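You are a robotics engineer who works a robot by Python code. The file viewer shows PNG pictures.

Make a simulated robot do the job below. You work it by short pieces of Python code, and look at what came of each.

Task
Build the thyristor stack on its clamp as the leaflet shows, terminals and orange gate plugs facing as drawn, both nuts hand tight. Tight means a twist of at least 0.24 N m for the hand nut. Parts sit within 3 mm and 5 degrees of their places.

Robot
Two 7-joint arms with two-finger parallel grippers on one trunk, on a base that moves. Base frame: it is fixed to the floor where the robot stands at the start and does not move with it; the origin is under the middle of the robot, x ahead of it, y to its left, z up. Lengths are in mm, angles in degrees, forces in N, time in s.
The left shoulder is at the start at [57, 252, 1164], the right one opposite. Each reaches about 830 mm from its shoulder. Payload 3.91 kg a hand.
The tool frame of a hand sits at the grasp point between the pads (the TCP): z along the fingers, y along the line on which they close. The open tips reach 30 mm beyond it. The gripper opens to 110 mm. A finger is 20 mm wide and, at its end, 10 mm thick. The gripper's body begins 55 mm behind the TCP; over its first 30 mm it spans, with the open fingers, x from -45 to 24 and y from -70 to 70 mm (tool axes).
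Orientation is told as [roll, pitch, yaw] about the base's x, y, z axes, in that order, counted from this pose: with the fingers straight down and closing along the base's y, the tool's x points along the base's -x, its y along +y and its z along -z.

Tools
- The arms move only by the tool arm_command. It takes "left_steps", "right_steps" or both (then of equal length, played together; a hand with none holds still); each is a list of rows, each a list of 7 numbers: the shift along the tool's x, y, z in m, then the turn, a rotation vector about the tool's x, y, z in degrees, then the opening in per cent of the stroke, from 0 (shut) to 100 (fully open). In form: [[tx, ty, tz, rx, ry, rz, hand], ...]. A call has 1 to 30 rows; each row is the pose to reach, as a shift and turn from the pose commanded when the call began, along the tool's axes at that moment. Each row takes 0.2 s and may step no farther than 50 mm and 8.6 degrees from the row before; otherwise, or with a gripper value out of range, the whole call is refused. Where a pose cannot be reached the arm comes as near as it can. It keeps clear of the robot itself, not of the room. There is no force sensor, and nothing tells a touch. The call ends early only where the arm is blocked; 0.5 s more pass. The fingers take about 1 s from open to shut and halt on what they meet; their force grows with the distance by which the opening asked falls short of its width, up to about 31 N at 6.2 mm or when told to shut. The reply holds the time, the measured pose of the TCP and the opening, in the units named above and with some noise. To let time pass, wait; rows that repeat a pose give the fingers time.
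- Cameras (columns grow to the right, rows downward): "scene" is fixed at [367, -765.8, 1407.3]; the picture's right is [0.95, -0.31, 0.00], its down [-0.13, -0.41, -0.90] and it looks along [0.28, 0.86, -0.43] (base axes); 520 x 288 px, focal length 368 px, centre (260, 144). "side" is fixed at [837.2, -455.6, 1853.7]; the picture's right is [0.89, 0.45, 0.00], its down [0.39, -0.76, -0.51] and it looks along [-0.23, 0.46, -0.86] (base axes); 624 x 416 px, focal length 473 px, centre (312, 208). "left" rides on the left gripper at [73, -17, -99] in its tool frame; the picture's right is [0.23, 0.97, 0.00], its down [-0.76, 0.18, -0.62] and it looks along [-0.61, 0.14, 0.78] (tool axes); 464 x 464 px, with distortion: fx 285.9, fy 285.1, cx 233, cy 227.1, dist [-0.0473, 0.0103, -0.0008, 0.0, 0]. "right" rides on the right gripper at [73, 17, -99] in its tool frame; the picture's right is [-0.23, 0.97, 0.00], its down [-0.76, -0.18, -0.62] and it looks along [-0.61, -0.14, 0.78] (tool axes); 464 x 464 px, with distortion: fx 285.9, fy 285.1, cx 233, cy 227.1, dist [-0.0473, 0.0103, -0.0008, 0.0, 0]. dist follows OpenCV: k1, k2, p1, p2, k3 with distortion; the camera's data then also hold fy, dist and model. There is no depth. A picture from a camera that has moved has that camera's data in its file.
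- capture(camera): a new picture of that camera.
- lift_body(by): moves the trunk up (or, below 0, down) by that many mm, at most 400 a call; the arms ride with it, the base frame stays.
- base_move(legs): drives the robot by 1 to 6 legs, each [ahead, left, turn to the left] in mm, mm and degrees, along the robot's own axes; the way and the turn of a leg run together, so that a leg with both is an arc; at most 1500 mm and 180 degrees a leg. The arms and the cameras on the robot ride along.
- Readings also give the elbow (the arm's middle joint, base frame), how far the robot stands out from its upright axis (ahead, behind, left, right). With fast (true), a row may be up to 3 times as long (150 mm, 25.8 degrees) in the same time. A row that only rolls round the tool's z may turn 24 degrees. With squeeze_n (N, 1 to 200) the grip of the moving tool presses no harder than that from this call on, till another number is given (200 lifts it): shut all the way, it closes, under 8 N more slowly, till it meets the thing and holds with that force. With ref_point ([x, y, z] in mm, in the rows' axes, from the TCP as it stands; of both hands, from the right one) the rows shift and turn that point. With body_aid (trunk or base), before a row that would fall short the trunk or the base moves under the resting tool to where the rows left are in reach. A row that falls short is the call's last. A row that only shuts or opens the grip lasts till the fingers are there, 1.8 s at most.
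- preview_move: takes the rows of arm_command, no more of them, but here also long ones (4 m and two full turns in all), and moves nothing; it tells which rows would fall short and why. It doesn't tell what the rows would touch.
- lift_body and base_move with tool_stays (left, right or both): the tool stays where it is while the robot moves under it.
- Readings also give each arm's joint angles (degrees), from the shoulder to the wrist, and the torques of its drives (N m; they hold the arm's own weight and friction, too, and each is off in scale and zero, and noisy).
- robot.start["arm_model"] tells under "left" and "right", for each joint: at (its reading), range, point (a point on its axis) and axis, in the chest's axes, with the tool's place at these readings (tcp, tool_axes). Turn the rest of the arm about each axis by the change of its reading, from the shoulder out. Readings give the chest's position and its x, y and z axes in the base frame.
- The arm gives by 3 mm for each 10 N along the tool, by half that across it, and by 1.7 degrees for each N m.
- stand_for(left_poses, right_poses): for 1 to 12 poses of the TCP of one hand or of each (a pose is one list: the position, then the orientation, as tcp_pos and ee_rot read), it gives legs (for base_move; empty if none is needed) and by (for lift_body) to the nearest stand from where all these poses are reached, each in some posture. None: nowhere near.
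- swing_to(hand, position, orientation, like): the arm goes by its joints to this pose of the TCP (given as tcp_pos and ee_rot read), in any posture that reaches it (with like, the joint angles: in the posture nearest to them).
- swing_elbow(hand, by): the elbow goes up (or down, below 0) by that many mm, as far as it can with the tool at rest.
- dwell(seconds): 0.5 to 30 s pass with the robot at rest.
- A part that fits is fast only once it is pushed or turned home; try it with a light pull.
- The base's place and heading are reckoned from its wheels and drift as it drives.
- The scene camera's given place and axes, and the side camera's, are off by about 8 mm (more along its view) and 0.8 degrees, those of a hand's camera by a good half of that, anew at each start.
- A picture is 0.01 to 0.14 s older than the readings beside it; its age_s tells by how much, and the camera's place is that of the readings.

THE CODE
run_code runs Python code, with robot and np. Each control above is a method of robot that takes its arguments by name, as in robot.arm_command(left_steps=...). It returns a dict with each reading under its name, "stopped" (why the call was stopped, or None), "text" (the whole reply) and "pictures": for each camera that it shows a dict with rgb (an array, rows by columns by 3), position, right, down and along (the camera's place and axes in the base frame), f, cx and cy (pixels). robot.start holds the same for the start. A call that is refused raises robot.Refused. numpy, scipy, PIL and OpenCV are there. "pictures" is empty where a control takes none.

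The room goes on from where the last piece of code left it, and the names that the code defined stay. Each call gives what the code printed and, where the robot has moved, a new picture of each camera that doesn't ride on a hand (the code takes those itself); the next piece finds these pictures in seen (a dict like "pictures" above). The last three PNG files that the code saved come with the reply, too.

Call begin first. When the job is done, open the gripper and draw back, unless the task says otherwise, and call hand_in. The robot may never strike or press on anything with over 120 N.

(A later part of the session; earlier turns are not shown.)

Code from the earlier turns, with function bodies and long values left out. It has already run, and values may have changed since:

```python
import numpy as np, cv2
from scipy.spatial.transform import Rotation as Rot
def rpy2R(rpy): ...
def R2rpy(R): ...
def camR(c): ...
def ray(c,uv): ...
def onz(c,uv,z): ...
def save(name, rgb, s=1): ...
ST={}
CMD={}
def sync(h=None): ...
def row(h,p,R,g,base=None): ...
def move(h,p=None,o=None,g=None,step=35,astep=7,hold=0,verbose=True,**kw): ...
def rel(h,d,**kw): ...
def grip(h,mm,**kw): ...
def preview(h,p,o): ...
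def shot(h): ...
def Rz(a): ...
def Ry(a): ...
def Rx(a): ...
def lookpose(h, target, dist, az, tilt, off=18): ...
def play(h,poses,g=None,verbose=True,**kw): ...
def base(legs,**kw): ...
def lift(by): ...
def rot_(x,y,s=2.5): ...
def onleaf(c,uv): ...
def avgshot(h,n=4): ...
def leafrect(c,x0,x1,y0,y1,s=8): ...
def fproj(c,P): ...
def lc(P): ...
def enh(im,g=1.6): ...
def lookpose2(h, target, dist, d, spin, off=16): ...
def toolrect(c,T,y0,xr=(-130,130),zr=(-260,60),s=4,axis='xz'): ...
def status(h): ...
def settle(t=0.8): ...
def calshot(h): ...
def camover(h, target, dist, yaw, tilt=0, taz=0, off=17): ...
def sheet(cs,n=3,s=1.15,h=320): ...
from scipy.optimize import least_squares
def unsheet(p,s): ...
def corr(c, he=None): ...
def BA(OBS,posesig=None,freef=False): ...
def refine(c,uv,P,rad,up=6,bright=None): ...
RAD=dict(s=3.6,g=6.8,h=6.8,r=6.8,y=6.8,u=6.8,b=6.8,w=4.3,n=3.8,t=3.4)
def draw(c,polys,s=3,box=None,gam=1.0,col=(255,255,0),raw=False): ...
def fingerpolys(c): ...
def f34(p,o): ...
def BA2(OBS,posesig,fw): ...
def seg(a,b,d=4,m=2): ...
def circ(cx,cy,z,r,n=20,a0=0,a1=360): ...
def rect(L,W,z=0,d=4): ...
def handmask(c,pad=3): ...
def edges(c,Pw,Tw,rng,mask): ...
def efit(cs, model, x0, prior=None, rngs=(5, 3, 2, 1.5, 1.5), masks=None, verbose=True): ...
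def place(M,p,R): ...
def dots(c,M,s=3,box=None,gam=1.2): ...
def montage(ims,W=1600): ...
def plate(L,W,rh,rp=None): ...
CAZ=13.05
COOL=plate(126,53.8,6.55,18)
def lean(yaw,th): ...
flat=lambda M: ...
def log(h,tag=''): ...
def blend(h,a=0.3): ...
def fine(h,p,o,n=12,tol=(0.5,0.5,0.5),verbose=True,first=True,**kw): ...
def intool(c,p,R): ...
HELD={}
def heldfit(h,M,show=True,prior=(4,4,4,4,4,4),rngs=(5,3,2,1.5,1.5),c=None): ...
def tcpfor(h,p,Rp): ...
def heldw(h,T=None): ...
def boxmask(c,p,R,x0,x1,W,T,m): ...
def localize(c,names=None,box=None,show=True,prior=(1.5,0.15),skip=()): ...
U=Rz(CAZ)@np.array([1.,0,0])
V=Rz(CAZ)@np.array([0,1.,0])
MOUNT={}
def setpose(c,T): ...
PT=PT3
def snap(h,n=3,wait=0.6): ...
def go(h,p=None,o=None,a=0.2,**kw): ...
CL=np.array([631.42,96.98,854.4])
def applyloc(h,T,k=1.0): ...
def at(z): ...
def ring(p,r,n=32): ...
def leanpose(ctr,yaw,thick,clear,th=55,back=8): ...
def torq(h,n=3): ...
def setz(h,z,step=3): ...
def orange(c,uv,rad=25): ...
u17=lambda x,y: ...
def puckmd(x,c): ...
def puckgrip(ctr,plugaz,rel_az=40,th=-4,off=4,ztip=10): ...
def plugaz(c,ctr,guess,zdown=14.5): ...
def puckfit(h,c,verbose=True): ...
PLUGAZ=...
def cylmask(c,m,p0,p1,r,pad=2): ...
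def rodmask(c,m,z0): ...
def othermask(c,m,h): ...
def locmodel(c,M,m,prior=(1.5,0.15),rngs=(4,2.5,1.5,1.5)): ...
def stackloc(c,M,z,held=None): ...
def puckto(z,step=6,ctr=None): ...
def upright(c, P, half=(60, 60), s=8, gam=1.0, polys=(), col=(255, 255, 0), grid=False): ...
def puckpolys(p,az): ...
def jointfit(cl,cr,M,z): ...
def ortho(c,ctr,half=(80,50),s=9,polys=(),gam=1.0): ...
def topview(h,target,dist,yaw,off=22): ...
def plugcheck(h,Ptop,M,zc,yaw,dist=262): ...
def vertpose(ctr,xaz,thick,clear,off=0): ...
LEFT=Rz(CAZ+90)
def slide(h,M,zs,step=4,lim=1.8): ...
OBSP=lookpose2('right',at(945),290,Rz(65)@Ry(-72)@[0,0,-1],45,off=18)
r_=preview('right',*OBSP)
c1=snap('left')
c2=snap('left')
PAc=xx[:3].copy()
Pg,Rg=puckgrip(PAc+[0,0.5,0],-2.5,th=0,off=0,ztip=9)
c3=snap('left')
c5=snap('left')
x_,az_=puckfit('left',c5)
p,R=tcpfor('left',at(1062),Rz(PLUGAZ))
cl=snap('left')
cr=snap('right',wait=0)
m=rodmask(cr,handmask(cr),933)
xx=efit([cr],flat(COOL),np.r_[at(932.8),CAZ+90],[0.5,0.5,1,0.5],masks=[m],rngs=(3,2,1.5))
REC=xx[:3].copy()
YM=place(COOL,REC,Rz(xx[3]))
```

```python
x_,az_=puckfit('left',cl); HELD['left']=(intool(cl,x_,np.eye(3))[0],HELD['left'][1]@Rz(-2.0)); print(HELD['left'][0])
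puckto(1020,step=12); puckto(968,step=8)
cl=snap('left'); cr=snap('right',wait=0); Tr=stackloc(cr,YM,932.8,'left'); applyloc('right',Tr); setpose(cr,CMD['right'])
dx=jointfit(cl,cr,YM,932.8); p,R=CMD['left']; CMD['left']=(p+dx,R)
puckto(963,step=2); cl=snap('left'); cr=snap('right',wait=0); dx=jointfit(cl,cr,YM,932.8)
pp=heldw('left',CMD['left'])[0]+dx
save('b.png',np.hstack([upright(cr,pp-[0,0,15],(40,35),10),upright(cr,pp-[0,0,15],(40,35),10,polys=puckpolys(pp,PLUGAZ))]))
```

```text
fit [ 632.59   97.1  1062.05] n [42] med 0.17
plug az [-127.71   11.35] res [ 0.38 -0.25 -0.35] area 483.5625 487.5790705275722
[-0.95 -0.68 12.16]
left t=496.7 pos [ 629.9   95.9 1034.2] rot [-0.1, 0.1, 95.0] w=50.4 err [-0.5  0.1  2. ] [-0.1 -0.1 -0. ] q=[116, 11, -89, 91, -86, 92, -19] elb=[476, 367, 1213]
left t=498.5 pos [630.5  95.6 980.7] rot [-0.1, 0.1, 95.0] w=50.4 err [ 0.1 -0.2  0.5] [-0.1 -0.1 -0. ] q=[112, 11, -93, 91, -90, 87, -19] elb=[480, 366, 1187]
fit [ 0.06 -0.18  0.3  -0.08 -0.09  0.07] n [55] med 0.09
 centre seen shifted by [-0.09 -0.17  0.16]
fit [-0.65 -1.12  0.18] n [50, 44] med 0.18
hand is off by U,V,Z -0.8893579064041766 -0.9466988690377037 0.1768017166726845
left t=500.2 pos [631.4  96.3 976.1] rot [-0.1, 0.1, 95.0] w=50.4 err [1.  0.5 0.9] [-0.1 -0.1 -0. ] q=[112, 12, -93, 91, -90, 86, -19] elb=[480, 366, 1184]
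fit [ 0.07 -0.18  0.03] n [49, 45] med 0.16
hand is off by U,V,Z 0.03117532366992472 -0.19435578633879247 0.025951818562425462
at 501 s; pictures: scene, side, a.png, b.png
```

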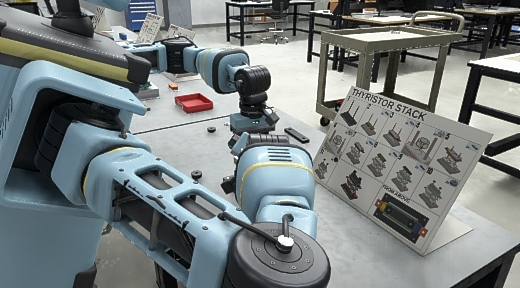

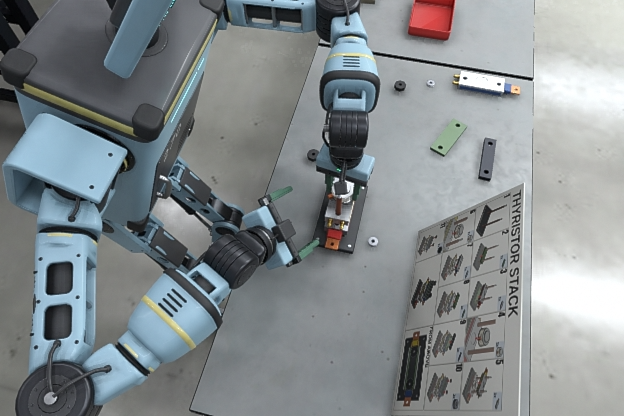

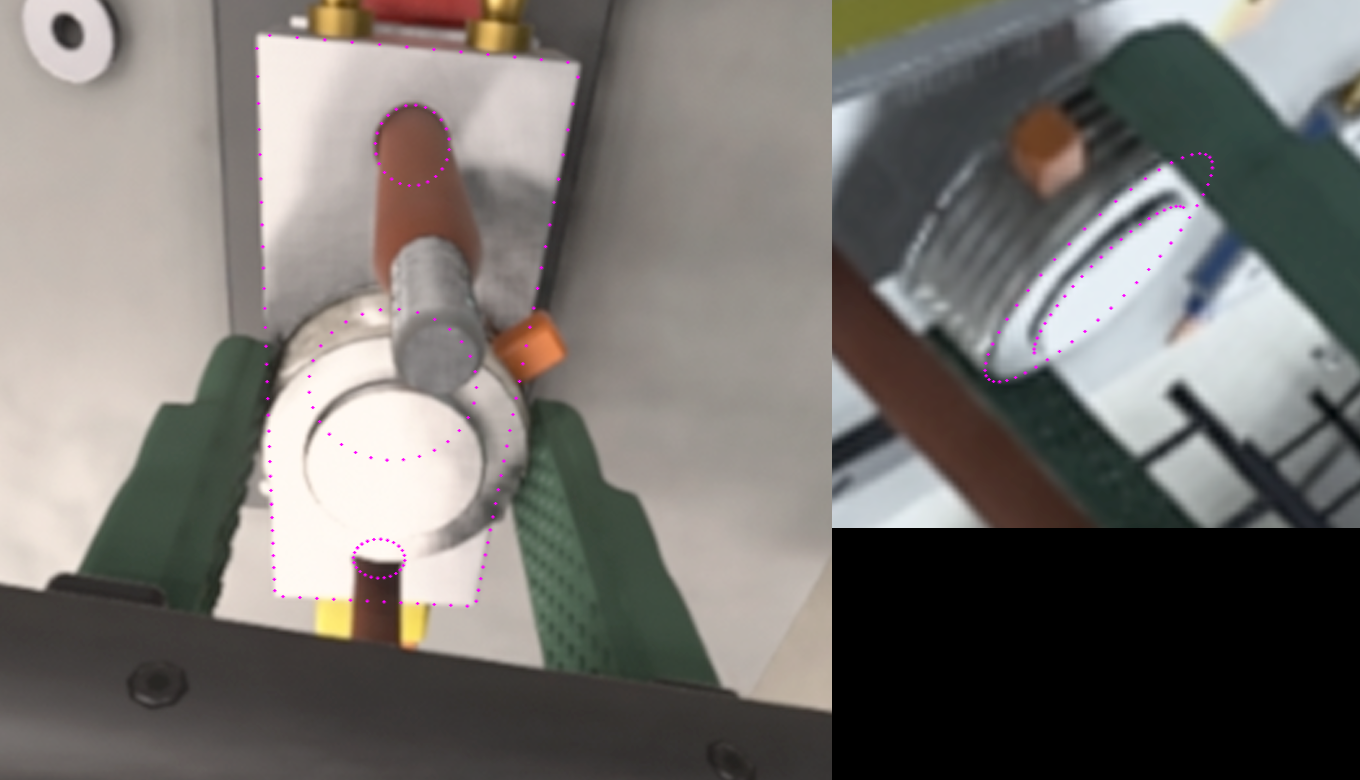

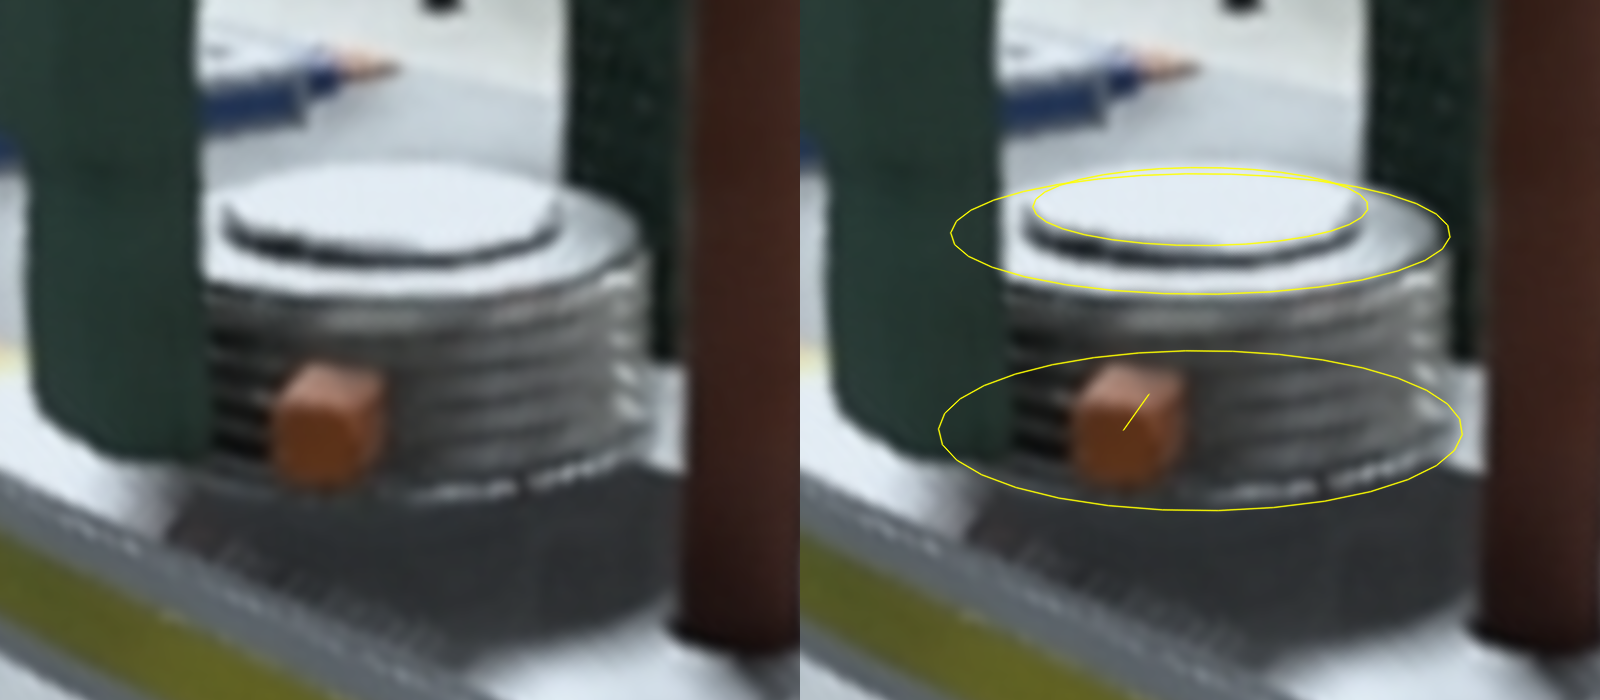

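```python
p,R=CMD['left']; CMD['left']=(p+dx-0.3*U+0.2*V,R)
for z in(959.5,957.5,956):
    puckto(z,step=1.5); t=torq('left',2); cl=snap('left',wait=0); cr=snap('right',wait=0); dx=jointfit(cl,cr,YM,932.8); print(z,'top above cooler',z+dx[2]-REC[2],t)
top2=z+dx[2]-REC[2]
if top2<25.2:
    puckto(956.8); grip('left',66); rel('left',[0,0,40],step=5); rel('left',[0,0,90],step=15)
    cr=snap('right'); P2=np.r_[REC[:2],REC[2]+24.5]
    save('b.png',np.hstack([upright(cr,P2-[0,0,15],(40,35),10),upright(cr,P2-[0,0,15],(40,35),10,polys=puckpolys(P2,PLUGAZ))]))
```

```text
left t=501.6 pos [631.1  97.5 973.1] rot [0.0, 0.1, 95.0] w=50.4 err [0.7 1.7 1.4] [-0.1 -0.  -0. ] q=[111, 12, -94, 91, -90, 86, -19] elb=[480, 366, 1184]
fit [0.59 0.73 0.43] n [59, 48] med 0.18
hand is off by U,V,Z 0.7411610645852603 0.578395776411965 0.42773868123287845
959.5 top above cooler 27.122365329458262 [26.92 -1.12  7.33  0.32 -0.1  -0.04  0.12]
left t=503.2 pos [632.3  97.2 970.9] rot [-0.1, 0.1, 95.0] w=50.4 err [1.9 1.4 1.2] [-0.1 -0.1 -0. ] q=[111, 12, -94, 91, -90, 86, -19] elb=[481, 364, 1183]
fit [0.77 0.8  0.73] n [54, 46] med 0.16
hand is off by U,V,Z 0.9318559677223134 0.6010224826516547 0.7323208580128943
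957.5 top above cooler 25.42694750623832 [27.13 -0.7   7.56  0.47 -0.1  -0.04  0.04]
left t=504.7 pos [631.9  97.  969.2] rot [-0.1, 0.2, 95.0] w=50.4 err [1.5 1.2 1. ] [-0.2 -0.1 -0. ] q=[111, 12, -94, 91, -91, 86, -19] elb=[480, 367, 1182]
fit [0.92 0.36 0.43] n [53, 46] med 0.15
hand is off by U,V,Z 0.9799910350630539 0.1463171149912525 0.42947229189146563
956 top above cooler 23.624098940116824 [26.73  0.62  7.12  0.8  -0.15  0.27  0.04]
left t=505.9 pos [630.4  96.1 968.4] rot [-0.1, 0.2, 95.0] w=50.4 err [-0.   0.3 -0.6] [-0.2 -0.1 -0. ] q=[111, 12, -94, 91, -91, 86, -19] elb=[480, 364, 1179]
left t=506.7 pos [630.7  96.9 969.9] rot [-0.1, 0.2, 95.0] w=66.6 err [0.3 1.1 0.9] [-0.2 -0.1 -0. ] q=[111, 12, -94, 91, -91, 86, -19] elb=[479, 364, 1179]
left t=508.7 pos [ 630.6   95.8 1009.2] rot [0.0, 0.2, 95.0] w=66.6 err [ 0.2 -0.   0.2] [-0.2 -0.  -0. ] q=[114, 12, -91, 91, -87, 89, -19] elb=[479, 367, 1200]
left t=510.3 pos [ 630.9   96.9 1100.7] rot [-0.1, 0.2, 95.0] w=66.6 err [0.5 1.1 1.7] [-0.2 -0.1 -0. ] q=[122, 11, -85, 88, -80, 97, -20] elb=[473, 361, 1246]
at 511 s; pictures: scene, side, a.png, b.png
```

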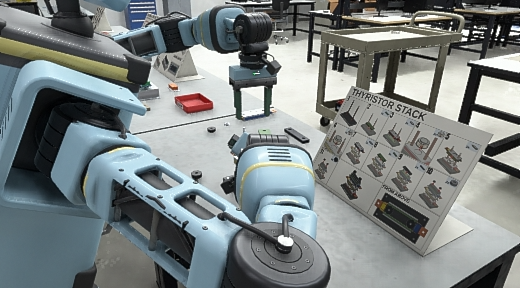

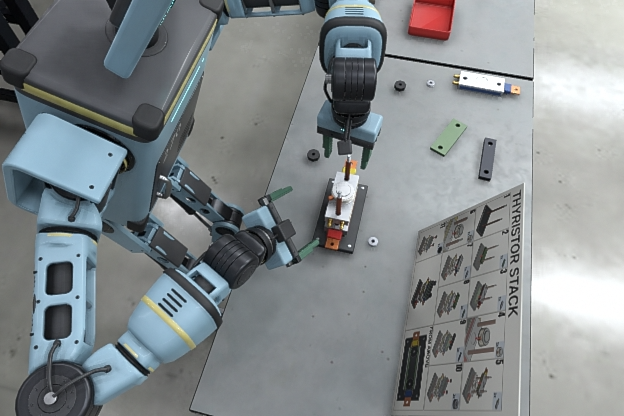

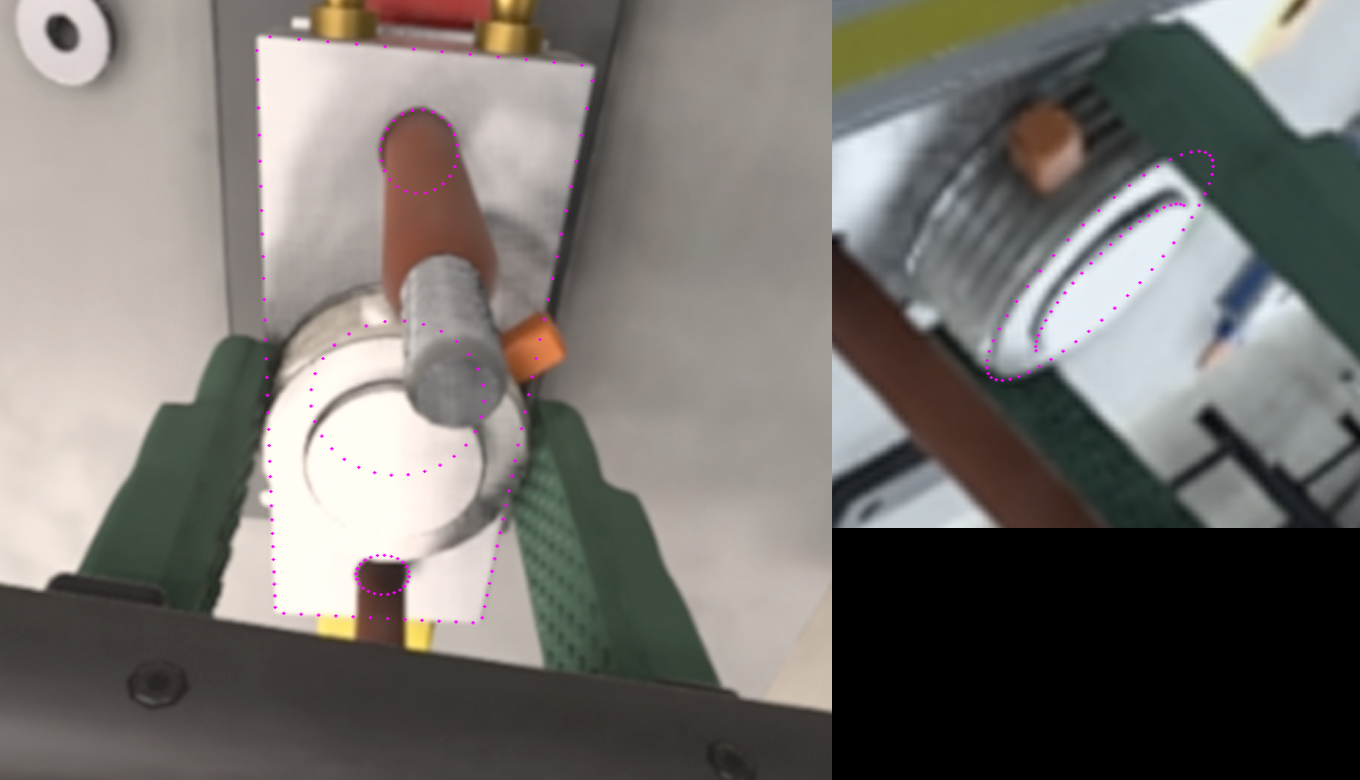

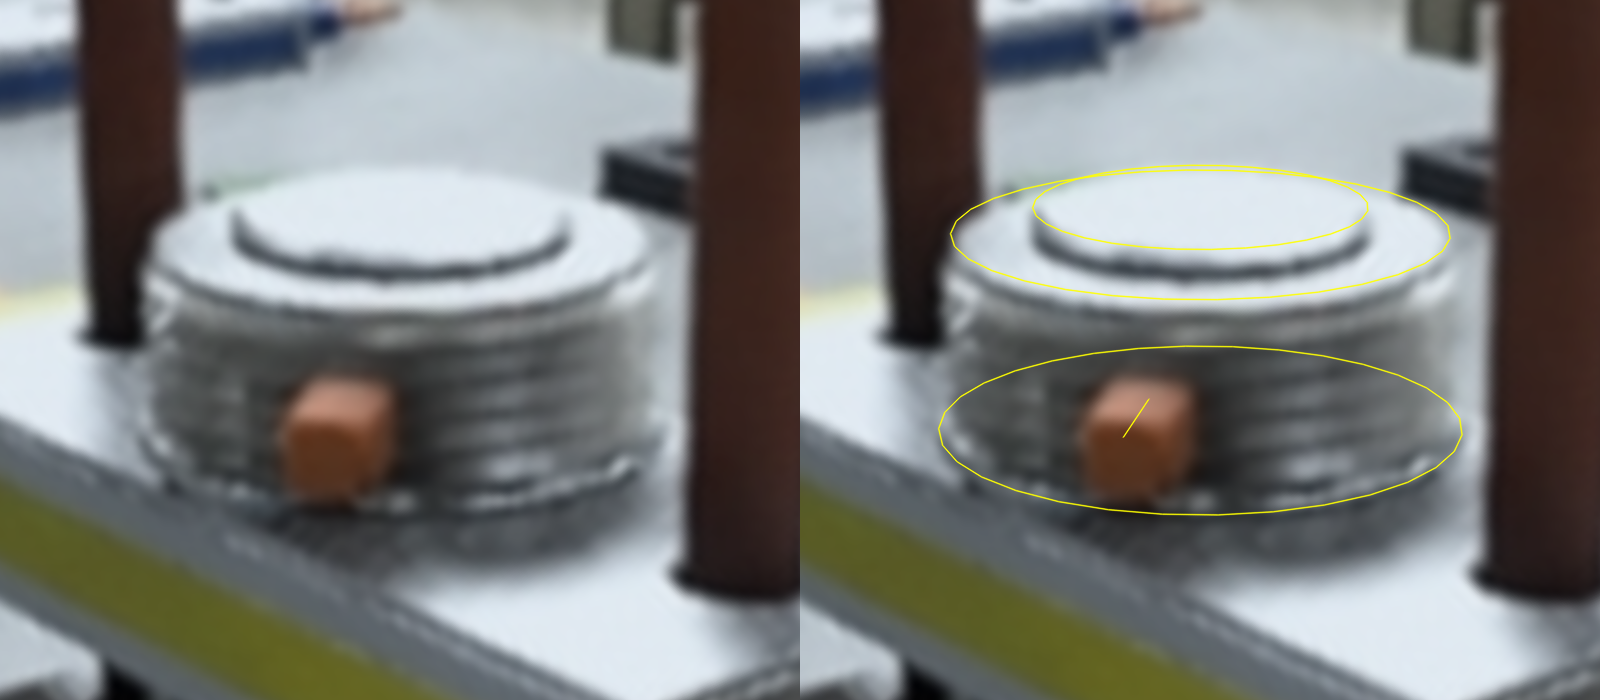

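```python
go('left',[600,380,1090],[0,0,150],a=0.4,g=100)
go('right',OBSP[0]+[20,-60,70],[0,0,-20],a=0.4,step=25)
r2=plugcheck('right',P2,YM,932.8,-80,dist=225)
go('right',[660,-150,1090],[0,0,-120],a=0.4); go('right',[700,-100,1090],[0,10,-170],a=0.4)
B1=snap('right'); go('right',[720,-200,1050],[0,-10,-190],a=0.4); B2=snap('right')
save('a.png',np.hstack([r2[2][::2,::2],cv2.resize(sheet([B1,B2],2),None,fx=1.25,fy=1.25)]))
for nm,P,o in [('blue',[790,670,868],[0,40,195]),('blue vert',[807,675,870],[0,0,195]),('green',[788,448,870],[0,0,79]),('bar',[901,423,870],[0,0,99]),('bar lean',[899,440,865],[0,40,99])]:
    print(nm,robot.stand_for(left_poses=[P+o])['text'].replace('\n',' '))
print(ST['chest position'],ST['chest axes'],ST['trunk travel left (down, up)'])
```

```text
left t=513.1 pos [ 599.4  382.5 1089.8] rot [0.2, 0.4, 149.8] w=109.5 err [-0.6  2.5 -0.2] [-0.4 -0.2 -0.2] q=[122, 50, -88, 99, -82, 99, 6] elb=[334, 535, 1229]
right t=516.2 pos [ 610.6 -114.  1096.2] rot [-0.1, 0.2, -20.1] w=110.0 err [-1.2  1.9  0.4] [-0.   0.2 -0.1] q=[116, 50, -76, 121, -78, 103, -73] elb=[568, -408, 1210]
right t=518.6 pos [ 624.3   57.5 1064.1] rot [5.0, 21.3, -79.3] w=110.0 err [1.  1.  1.7] [-0.1  0.2 -0.2] q=[110, 32, -78, 112, -90, 79, -6] elb=[607, -317, 1179]
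fit [-0.05  1.34  0.11  0.01  0.   -0.23] n [55] med 0.09
 centre seen shifted by [-0.05  1.36  0.11]
fit [631.32  97.74 957.3   25.25  15.8 ] n [67] med 0.09
puck off recess U,V 0.5183752724732437 0.8256703905736529
plug az 232.37684760210362 want 233.05 31.64400912260289
right t=521.1 pos [ 659.8 -148.8 1088.3] rot [-0.4, -0.1, -120.1] w=110.0 err [-0.2  1.2 -1.7] [ 0.1  0.4 -0.1] q=[117, 54, -80, 114, -81, 102, 15] elb=[551, -433, 1213]
right t=523.0 pos [ 700.9  -99.1 1088.7] rot [-0.1, 9.9, -170.6] w=110.0 err [ 0.9  0.9 -1.3] [ 0.1  0.1 -0.6] q=[118, 46, -82, 110, -91, 96, 67] elb=[576, -394, 1219]
right t=525.1 pos [ 717.2 -200.  1050.4] rot [-0.3, -9.8, 170.0] w=110.0 err [-2.8  0.   0.4] [ 0.3 -0.2 -0.1] q=[114, 55, -85, 96, -78, 101, 66] elb=[549, -439, 1200]
blue legs: [[150.0, 75.0, 0.0]] by: 0.0
blue vert legs: [[150.0, 150.0, 0.0], [0.0, 0.0, -15.0]] by: -100.0
green legs: [[150.0, 0.0, 0.0]] by: 0.0
bar legs: [[150.0, 0.0, 0.0], [0.0, 0.0, -15.0]] by: -100.0
bar lean legs: [[150.0, 150.0, 0.0], [0.0, 0.0, -15.0]] by: -100.0
[204.6, 2.2, 1194.9] [[0.9054, 0.2175, -0.3645], [-0.2336, 0.9723, 0.0], [0.3544, 0.0852, 0.9312]] [-444.0, 70.0]
at 526 s; pictures: scene, side, a.png
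```

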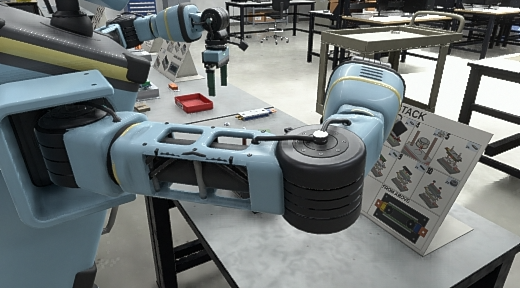

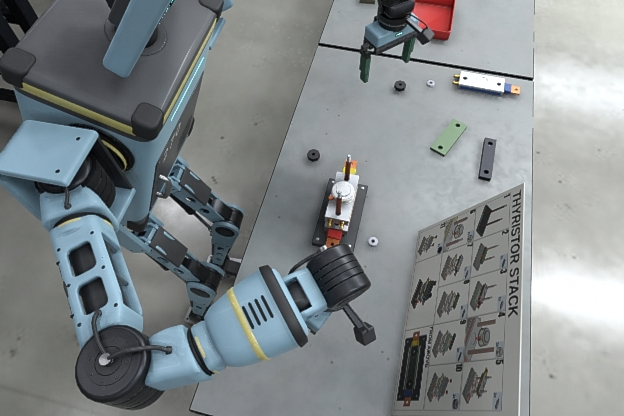

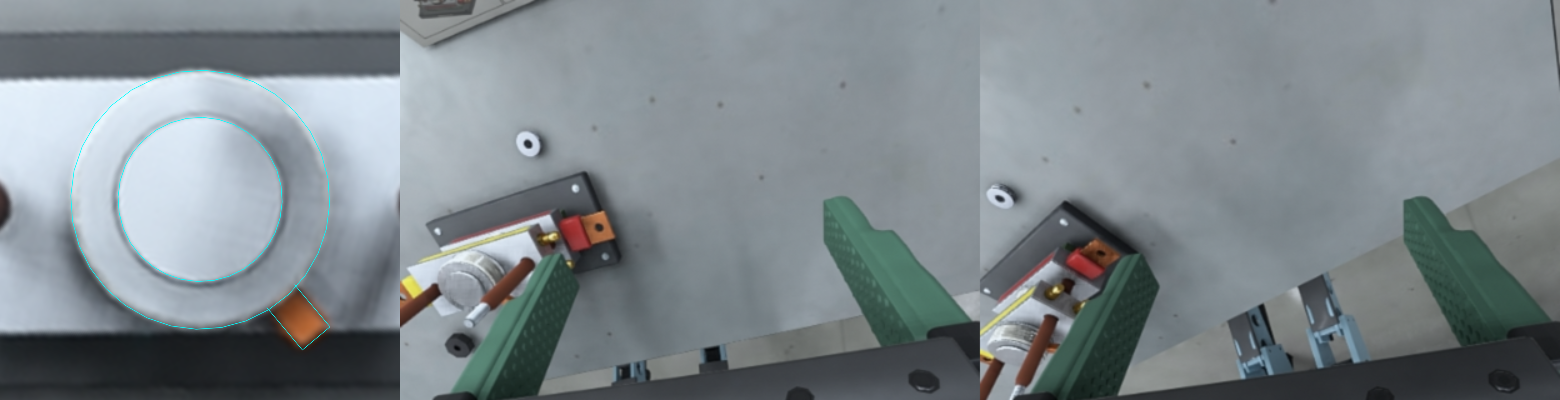

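```python
sc=seen['scene']; save('a.png',sc['rgb'][100:,:220],6)
sd=seen['side']; save('b.png',sd['rgb'][100:350,80:300],5)
o=np.array(ST['robot x, y, heading'][:2]+[0]); print('robot u,v',o@U,o@V)
for uv in[(116,205),(110,230),(100,250),(96,270),(97,284)]:
    d=ray(sc,uv)[0]; p=sc['position']
    print(uv,[np.round([(P-o)@U,P[2]]) for P in [p+d*((o@V+dv-p@V)/(d@V)) for dv in(-130,0,130)]])
print('edge',[(onz(sd,uv,838)[0]-o)@U for uv in[(319,45),(190,410)]])
```

```text
robot u,v 170.22099560170165 -44.17706029564974
(116, 205) [array([ 80., 991.]), array([ 92., 909.]), array([105., 826.])]
(110, 230) [array([ 60., 939.]), array([ 69., 846.]), array([ 77., 753.])]
(100, 250) [array([ 34., 900.]), array([ 38., 799.]), array([ 42., 698.])]
(96, 270) [array([ 18., 855.]), array([ 19., 745.]), array([ 20., 635.])]
(97, 284) [array([ 14., 818.]), array([ 14., 702.]), array([ 13., 585.])]
edge [np.float64(273.0345669723676), np.float64(273.51383072324074)]
at 526 s; pictures: a.png, b.png
```

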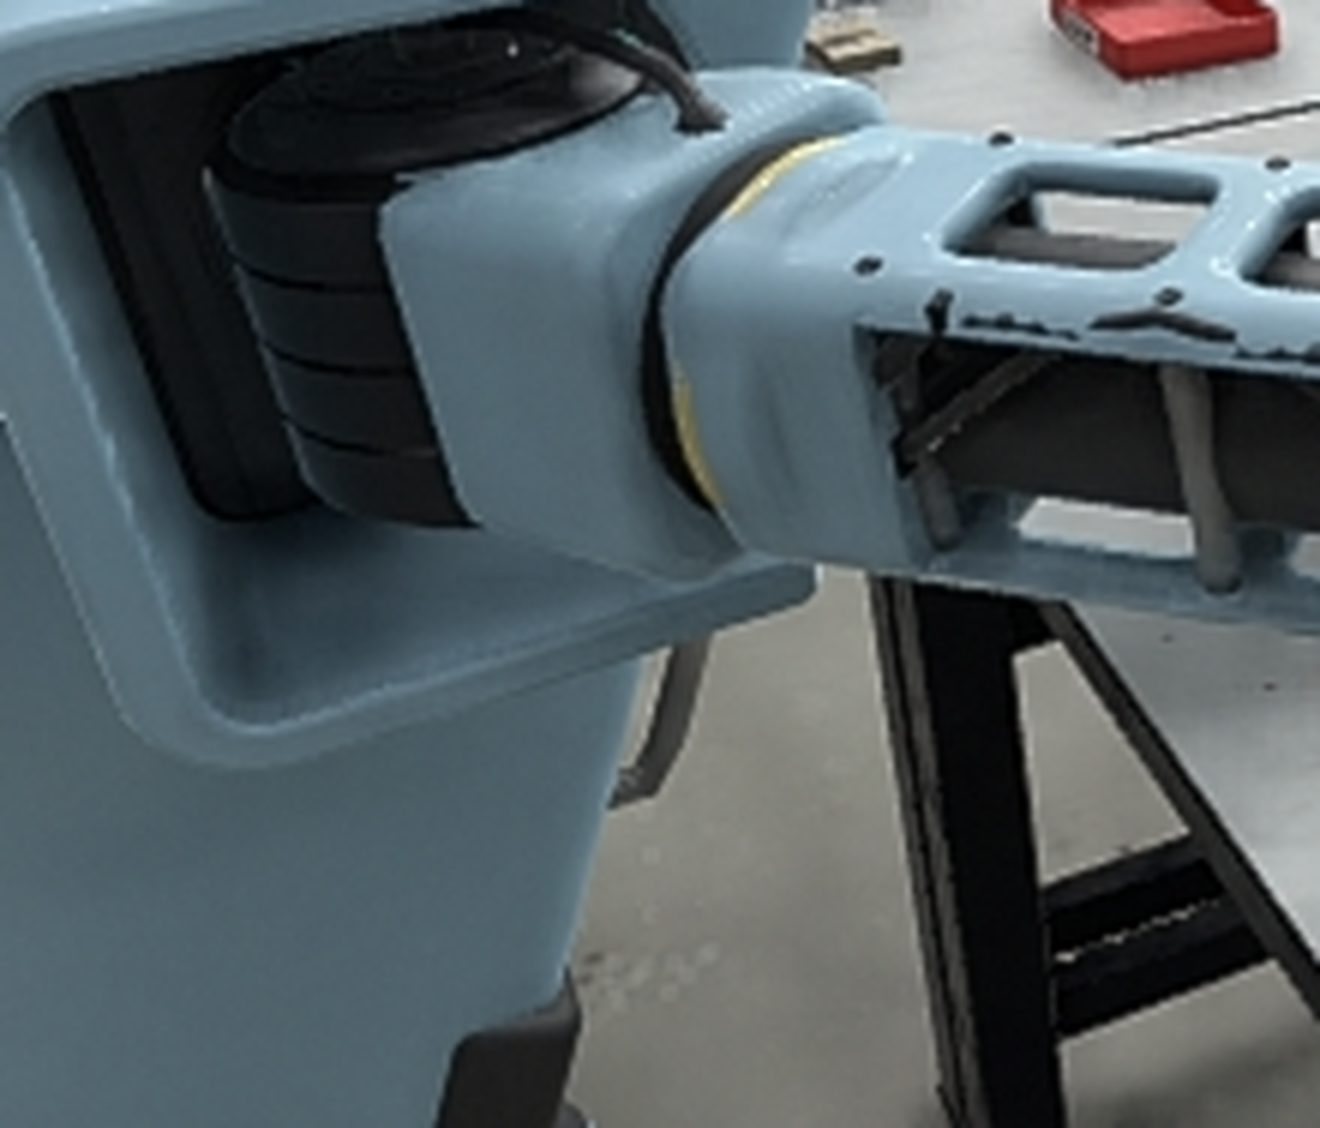

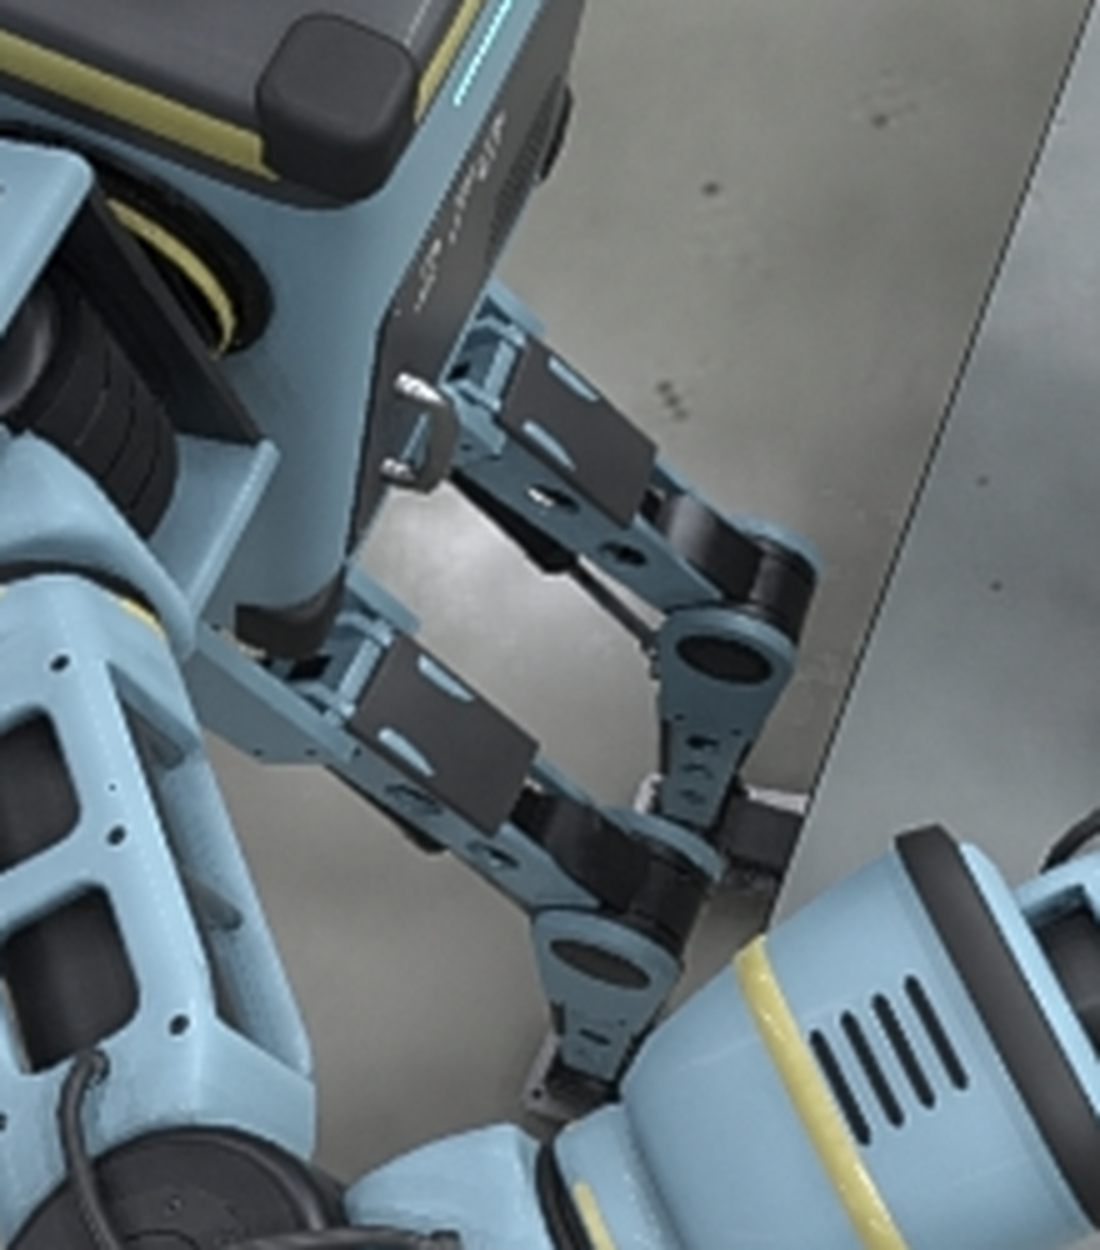

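```python
ODO=[np.eye(3),np.zeros(3)]
def meas(h): return ODO[0]@np.array(ST[h+'_tcp_pos'],float)+ODO[1], ODO[0]@rpy2R(ST[h+'_ee_rot'])
go('right',[680,-200,1100],[0,0,-110],a=0.4)
go('left',[530,410,1110],[0,0,150],a=0.4)
base([[0,100,0],[0,0,-25]])
```

```text
right t=528.5 pos [ 680.1 -200.3 1100.2] rot [0.1, 0.0, -109.6] w=110.0 err [ 0.1 -0.3  0.2] [-0.  -0.1  0.4] q=[118, 60, -79, 111, -81, 104, -4] elb=[534, -462, 1208]
left t=529.5 pos [ 529.8  411.2 1110.3] rot [0.1, 0.3, 150.2] w=109.5 err [-0.2  1.2  0.3] [-0.2 -0.2  0.2] q=[127, 62, -88, 111, -78, 102, 7] elb=[271, 568, 1227]
None [152.8, 90.4, -11.2] [533.0, 280.0, 600.0, 597.0] [648.8, 319.5, 1111.1] [530.2, -297.7, 1101.3]
at 532 s; pictures: scene, side
```

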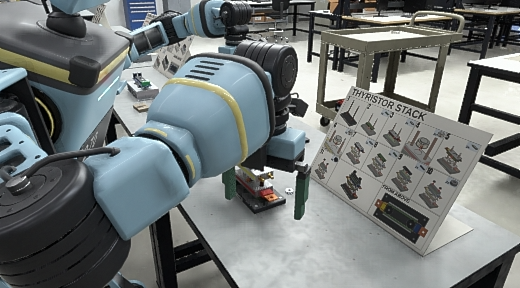

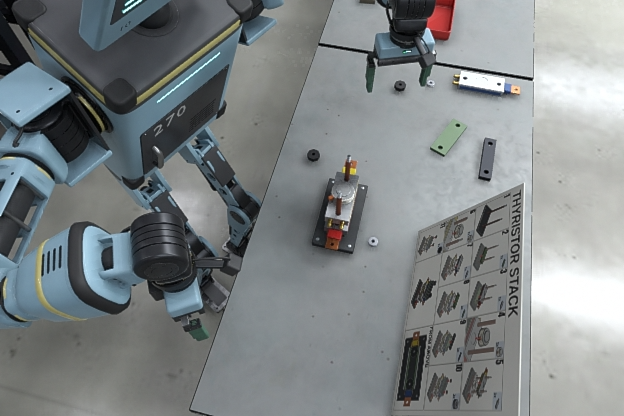

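```python
base([[100,45,0]])
p,R=camover('left',[640,170,860],370,100,10,-77); go('left',p,R,a=0.5); cl=snap('left')
names=['sFL','sFR','sBL','sBR','tL','tR','w1','n1','h1','h2','n2','w2','b1','b2']
save('a.png',draw(cl,[PT[k] for k in names if (PT[k]-cl['position'])@cl['along']>50],3))
```

```text
None [257.3, 113.8, -11.3] [534.0, 280.0, 601.0, 597.0] [753.4, 344.6, 1109.9] [635.4, -273.0, 1100.6]
left t=535.7 pos [ 642.5  182.5 1117. ] rot [-0.7, 9.9, 100.0] w=109.5 err [-0.6 -0.6  0.4] [ 0.1 -0.2  0.1] q=[129, 46, -82, 128, -72, 88, 16] elb=[638, 518, 1254]
at 536 s; pictures: scene, side, a.png
```

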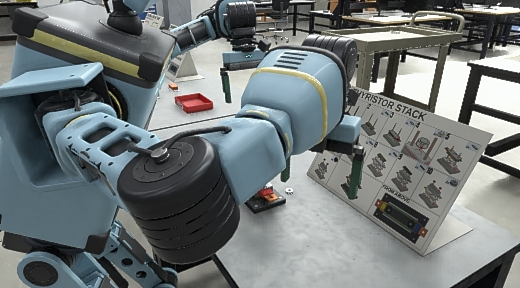

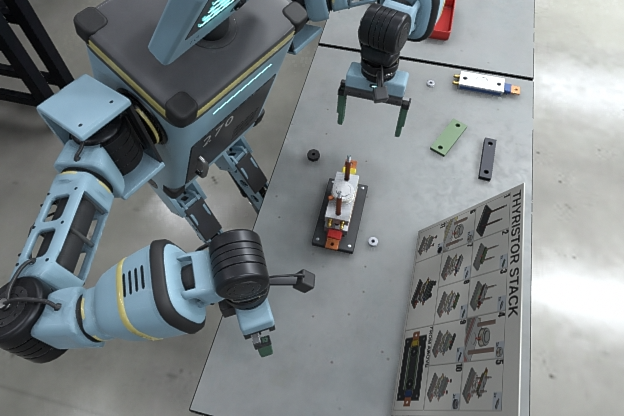

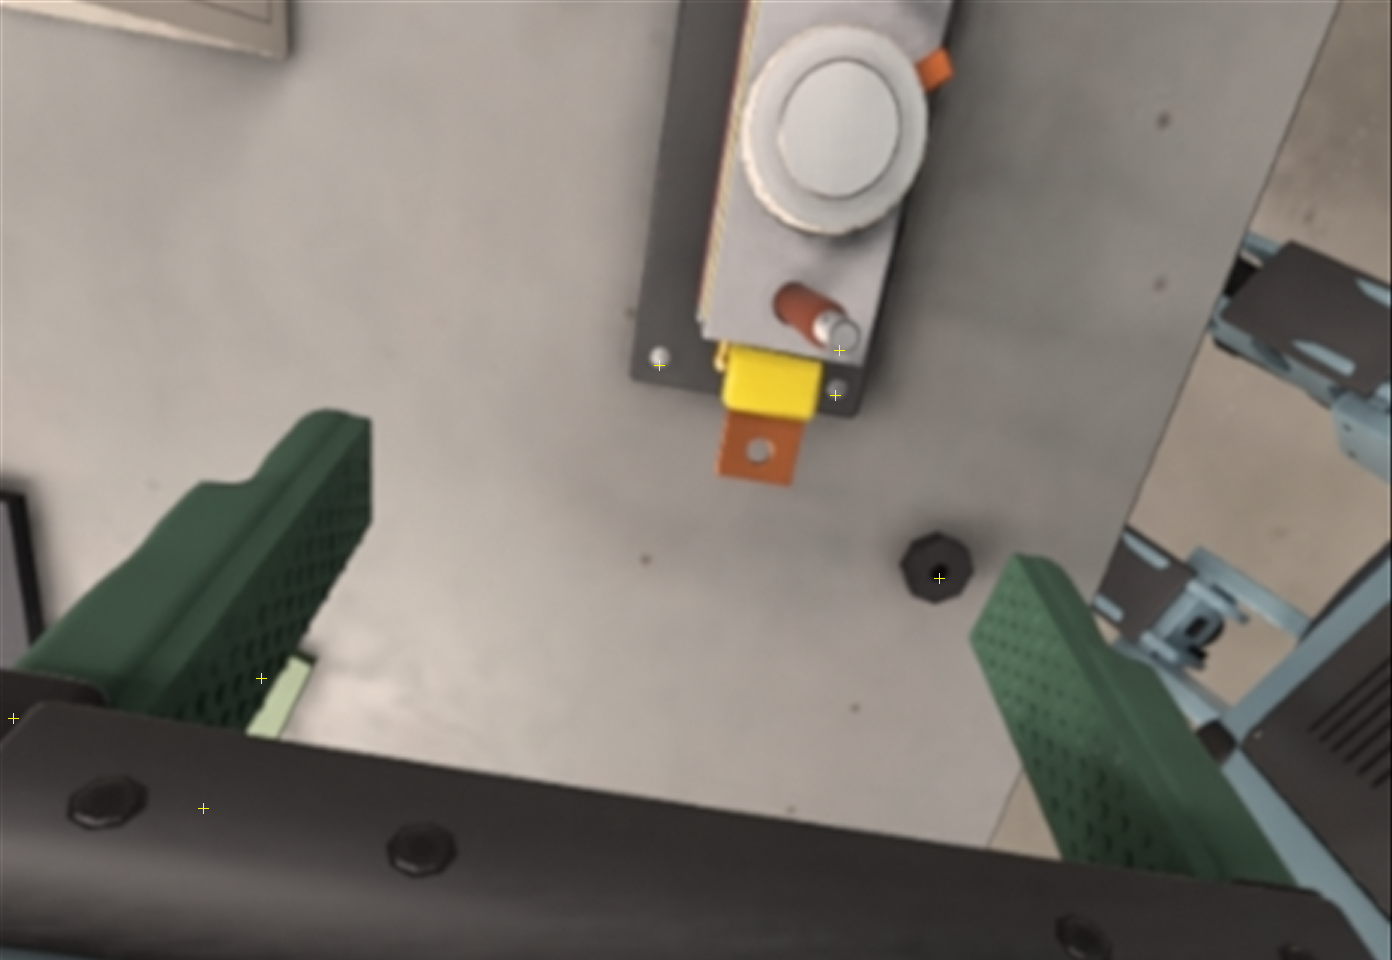

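```python
def rawshot(h):
    settle(0.6); c=avgshot(h,3); q=np.array(ST[h+'_tcp_pos']); Q=rpy2R(ST[h+'_ee_rot']); Q2=camR(c).T@MOUNT[h][1].T; Qa=Rot.from_matrix([Q,Q2]).mean().as_matrix()
    c['odotcp']=((q+c['position']-Qa@MOUNT[h][0])/2,Qa); return setpose(c,(ODO[0]@c['odotcp'][0]+ODO[1],ODO[0]@Qa))
OS=[]
for tg,yaw,dist,tilt,taz in [([640,100,860],110,390,15,-77),([640,130,860],170,380,0,0),([640,130,860],40,380,15,-30),([760,450,850],193,360,10,13),([800,520,850],150,330,15,60)]:
    p,R=camover('left',tg,dist,yaw,tilt,taz); go('left',p,R,a=0.4); OS.append(rawshot('left'))
def odofit(OS,names,x0):
    x=np.array(x0,float)
    def setx(x):
        Rr=Rz(x[2]); t=CL-Rr@CL+[x[0],x[1],0]
        for c in OS: setpose(c,(Rr@c['odotcp'][0]+t,Rr@c['odotcp'][1]))
        return Rr,t
    for it in range(2):
        setx(x); obs=[]
        for c in OS:
            m=handmask(c)
            for k in names:
                if (PT[k]-c['position'])@c['along']<30: continue
                uv=fproj(corr(c),PT[k])[0]; i=np.round(uv).astype(int)
                if not(8<i[0]<456 and 8<i[1]<320) or m[i[1]-4:i[1]+5,i[0]-4:i[0]+5].any(): continue
                r=refine(c,uv,PT[k],RAD[k[0]])
                if r is not None: r=refine(c,r,PT[k],RAD[k[0]])
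                if r is not None: obs.append((c,k,r))
        def f(x): setx(x); return np.concatenate([fproj(corr(c),PT[k])[0]-r for c,k,r in obs])
        s=least_squares(f,x,loss='cauchy',f_scale=0.6); x=s.x
    print(x,[(c['id'],k,round(float(np.linalg.norm(r)),1)) for (c,k,_),r in zip(obs,s.fun.reshape(-1,2))])
    return setx(x)
ODO[:]=odofit(OS,['sFL','sFR','sBL','sBR','w1','n1','h1','h2','n2','w2','b1','b2','u1'],np.r_[(3.2*V+0.8*U)[:2],0])
sync()
save('a.png',montage([draw(c,[PT[k] for k in names+['u1'] if (PT[k]-c['position'])@c['along']>50],1.14) for c in OS]))
```

```text
left t=537.2 pos [ 643.7  137.5 1134.9] rot [1.7, 15.1, 110.1] w=109.5 err [-1.6 -0.2  0.8] [-0.1 -0.2 -0.1] q=[130, 40, -81, 124, -73, 84, 28] elb=[650, 489, 1261]
left t=540.0 pos [ 676.7  131.7 1124.7] rot [-0.1, -0.4, 170.0] w=109.5 err [ 0.6 -0.4  0.3] [ 0.2  0.4 -0. ] q=[135, 31, -92, 111, -68, 92, 82] elb=[658, 441, 1292]
left t=544.8 pos [ 558.7  136.5 1115.6] rot [-14.1, -5.1, 40.7] w=109.5 err [-0.6  1.4  1.3] [0.  0.  0.1] q=[130, 29, -78, 140, -79, 92, -16] elb=[663, 430, 1282]
left t=550.2 pos [ 745.6  455.2 1095. ] rot [0.0, 10.0, -167.1] w=109.5 err [ 0.4  1.4 -1.7] [ 0.   0.  -0.1] q=[121, 80, -82, 118, -90, 100, 61] elb=[500, 653, 1202]
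left t=552.6 pos [ 792.3  465.2 1059.8] rot [-15.2, -0.2, 149.9] w=109.5 err [-0.2  0.  -0.7] [ 0.3  0.1 -0.1] q=[120, 72, -89, 108, -100, 102, 16] elb=[544, 626, 1203]
[0.54 2.81 0.11] [(168, 'sFL', 0.3), (168, 'sFR', 1.2), (168, 'sBL', 0.7), (168, 'sBR', 1.3), (168, 'w1', 0.9), (168, 'n1', 0.3), (169, 'sFL', 3.5), (169, 'sFR', 2.1), (169, 'sBL', 0.0), (169, 'sBR', 0.4), (169, 'w1', 0.2), (169, 'n1', 0.1), (170, 'sFL', 0.1), (170, 'sBL', 5.6), (170, 'sBR', 3.7), (170, 'w1', 0.2), (170, 'n1', 0.5), (171, 'sBR', 0.7), (171, 'w1', 3.0), (171, 'h1', 0.4), (171, 'h2', 0.2), (171, 'w2', 0.2), (171, 'b1', 0.5), (171, 'u1', 2.8), (172, 'h1', 0.9), (172, 'h2', 0.5), (172, 'w2', 0.5), (172, 'u1', 2.1)]
at 553 s; pictures: scene, side, a.png
```

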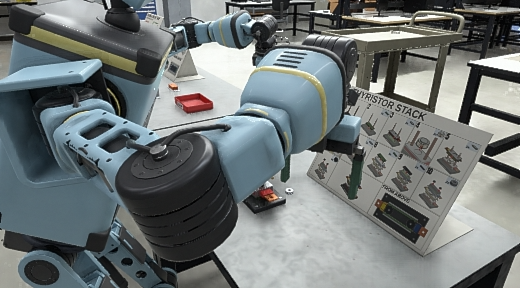

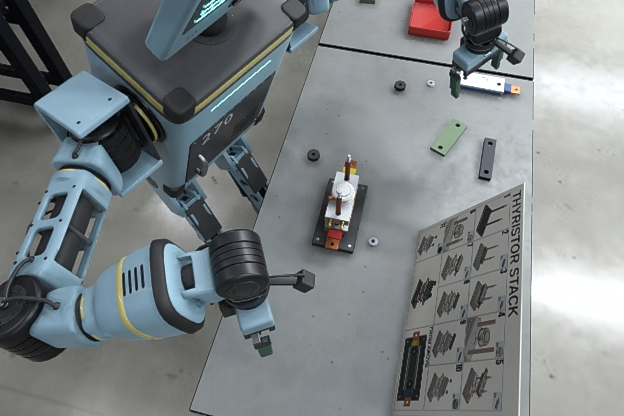

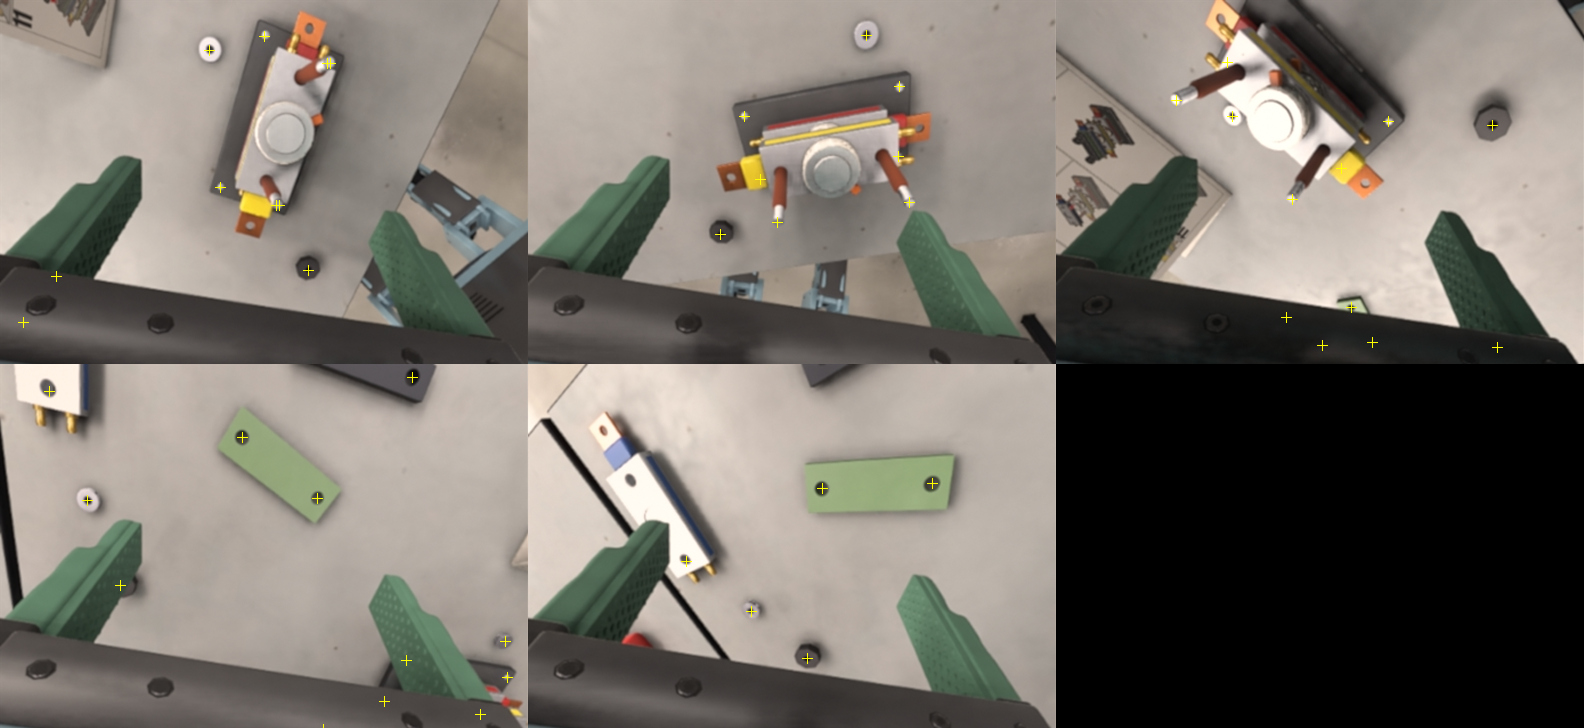

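```python
hh=onz(corr(OS[4]),[(137.7,171),(89.5,101.8)],860.4); BC=hh.mean(0); d=hh[1]-hh[0]; Byaw=np.degrees(np.arctan2(d[1],d[0])); print(hh,np.linalg.norm(d),Byaw)
Pg,Rg=vertpose(BC,Byaw,22,3,7); r_=preview('left',Pg,Rg)
if 'every row' in r_['text']:
    go('left',Pg+[0,0,110],Rg,g=76/1.1,a=0.4); go('left',Pg+[0,0,35],Rg,step=15,a=0.3)
    c=snap('left'); xx=efit([c],flat(COOL),np.r_[BC,Byaw],[5,5,1,5],rngs=(8,5,3,2,1.5)); save('a.png',dots(c,flat(COOL)(xx,c),2.6,(0,0,464,330)))
```

```text
[[759.93 665.58 860.4 ]
 [853.59 686.43 860.4 ]] 95.94705590338116 12.549618603355754
every row is in reach
left t=555.0 pos [812.4  677.56 980.8 ] rot [0.3, 0.1, -167.4] w=75.8 err [-1.2  0.  -0.6] [-0.3 -0.2  0.2] q=[108, 80, -87, 70, -90, 88, 14] elb=[508, 650, 1179]
left t=556.3 pos [813.1  678.47 904.5 ] rot [0.2, 0.2, -167.5] w=75.8 err [-0.5  0.9 -1.9] [-0.2 -0.2  0.1] q=[99, 78, -90, 67, -88, 77, 13] elb=[513, 647, 1161]
fit [806.18 675.68 860.6   12.15] n [159] med 0.16
at 557 s; pictures: scene, side, a.png
```

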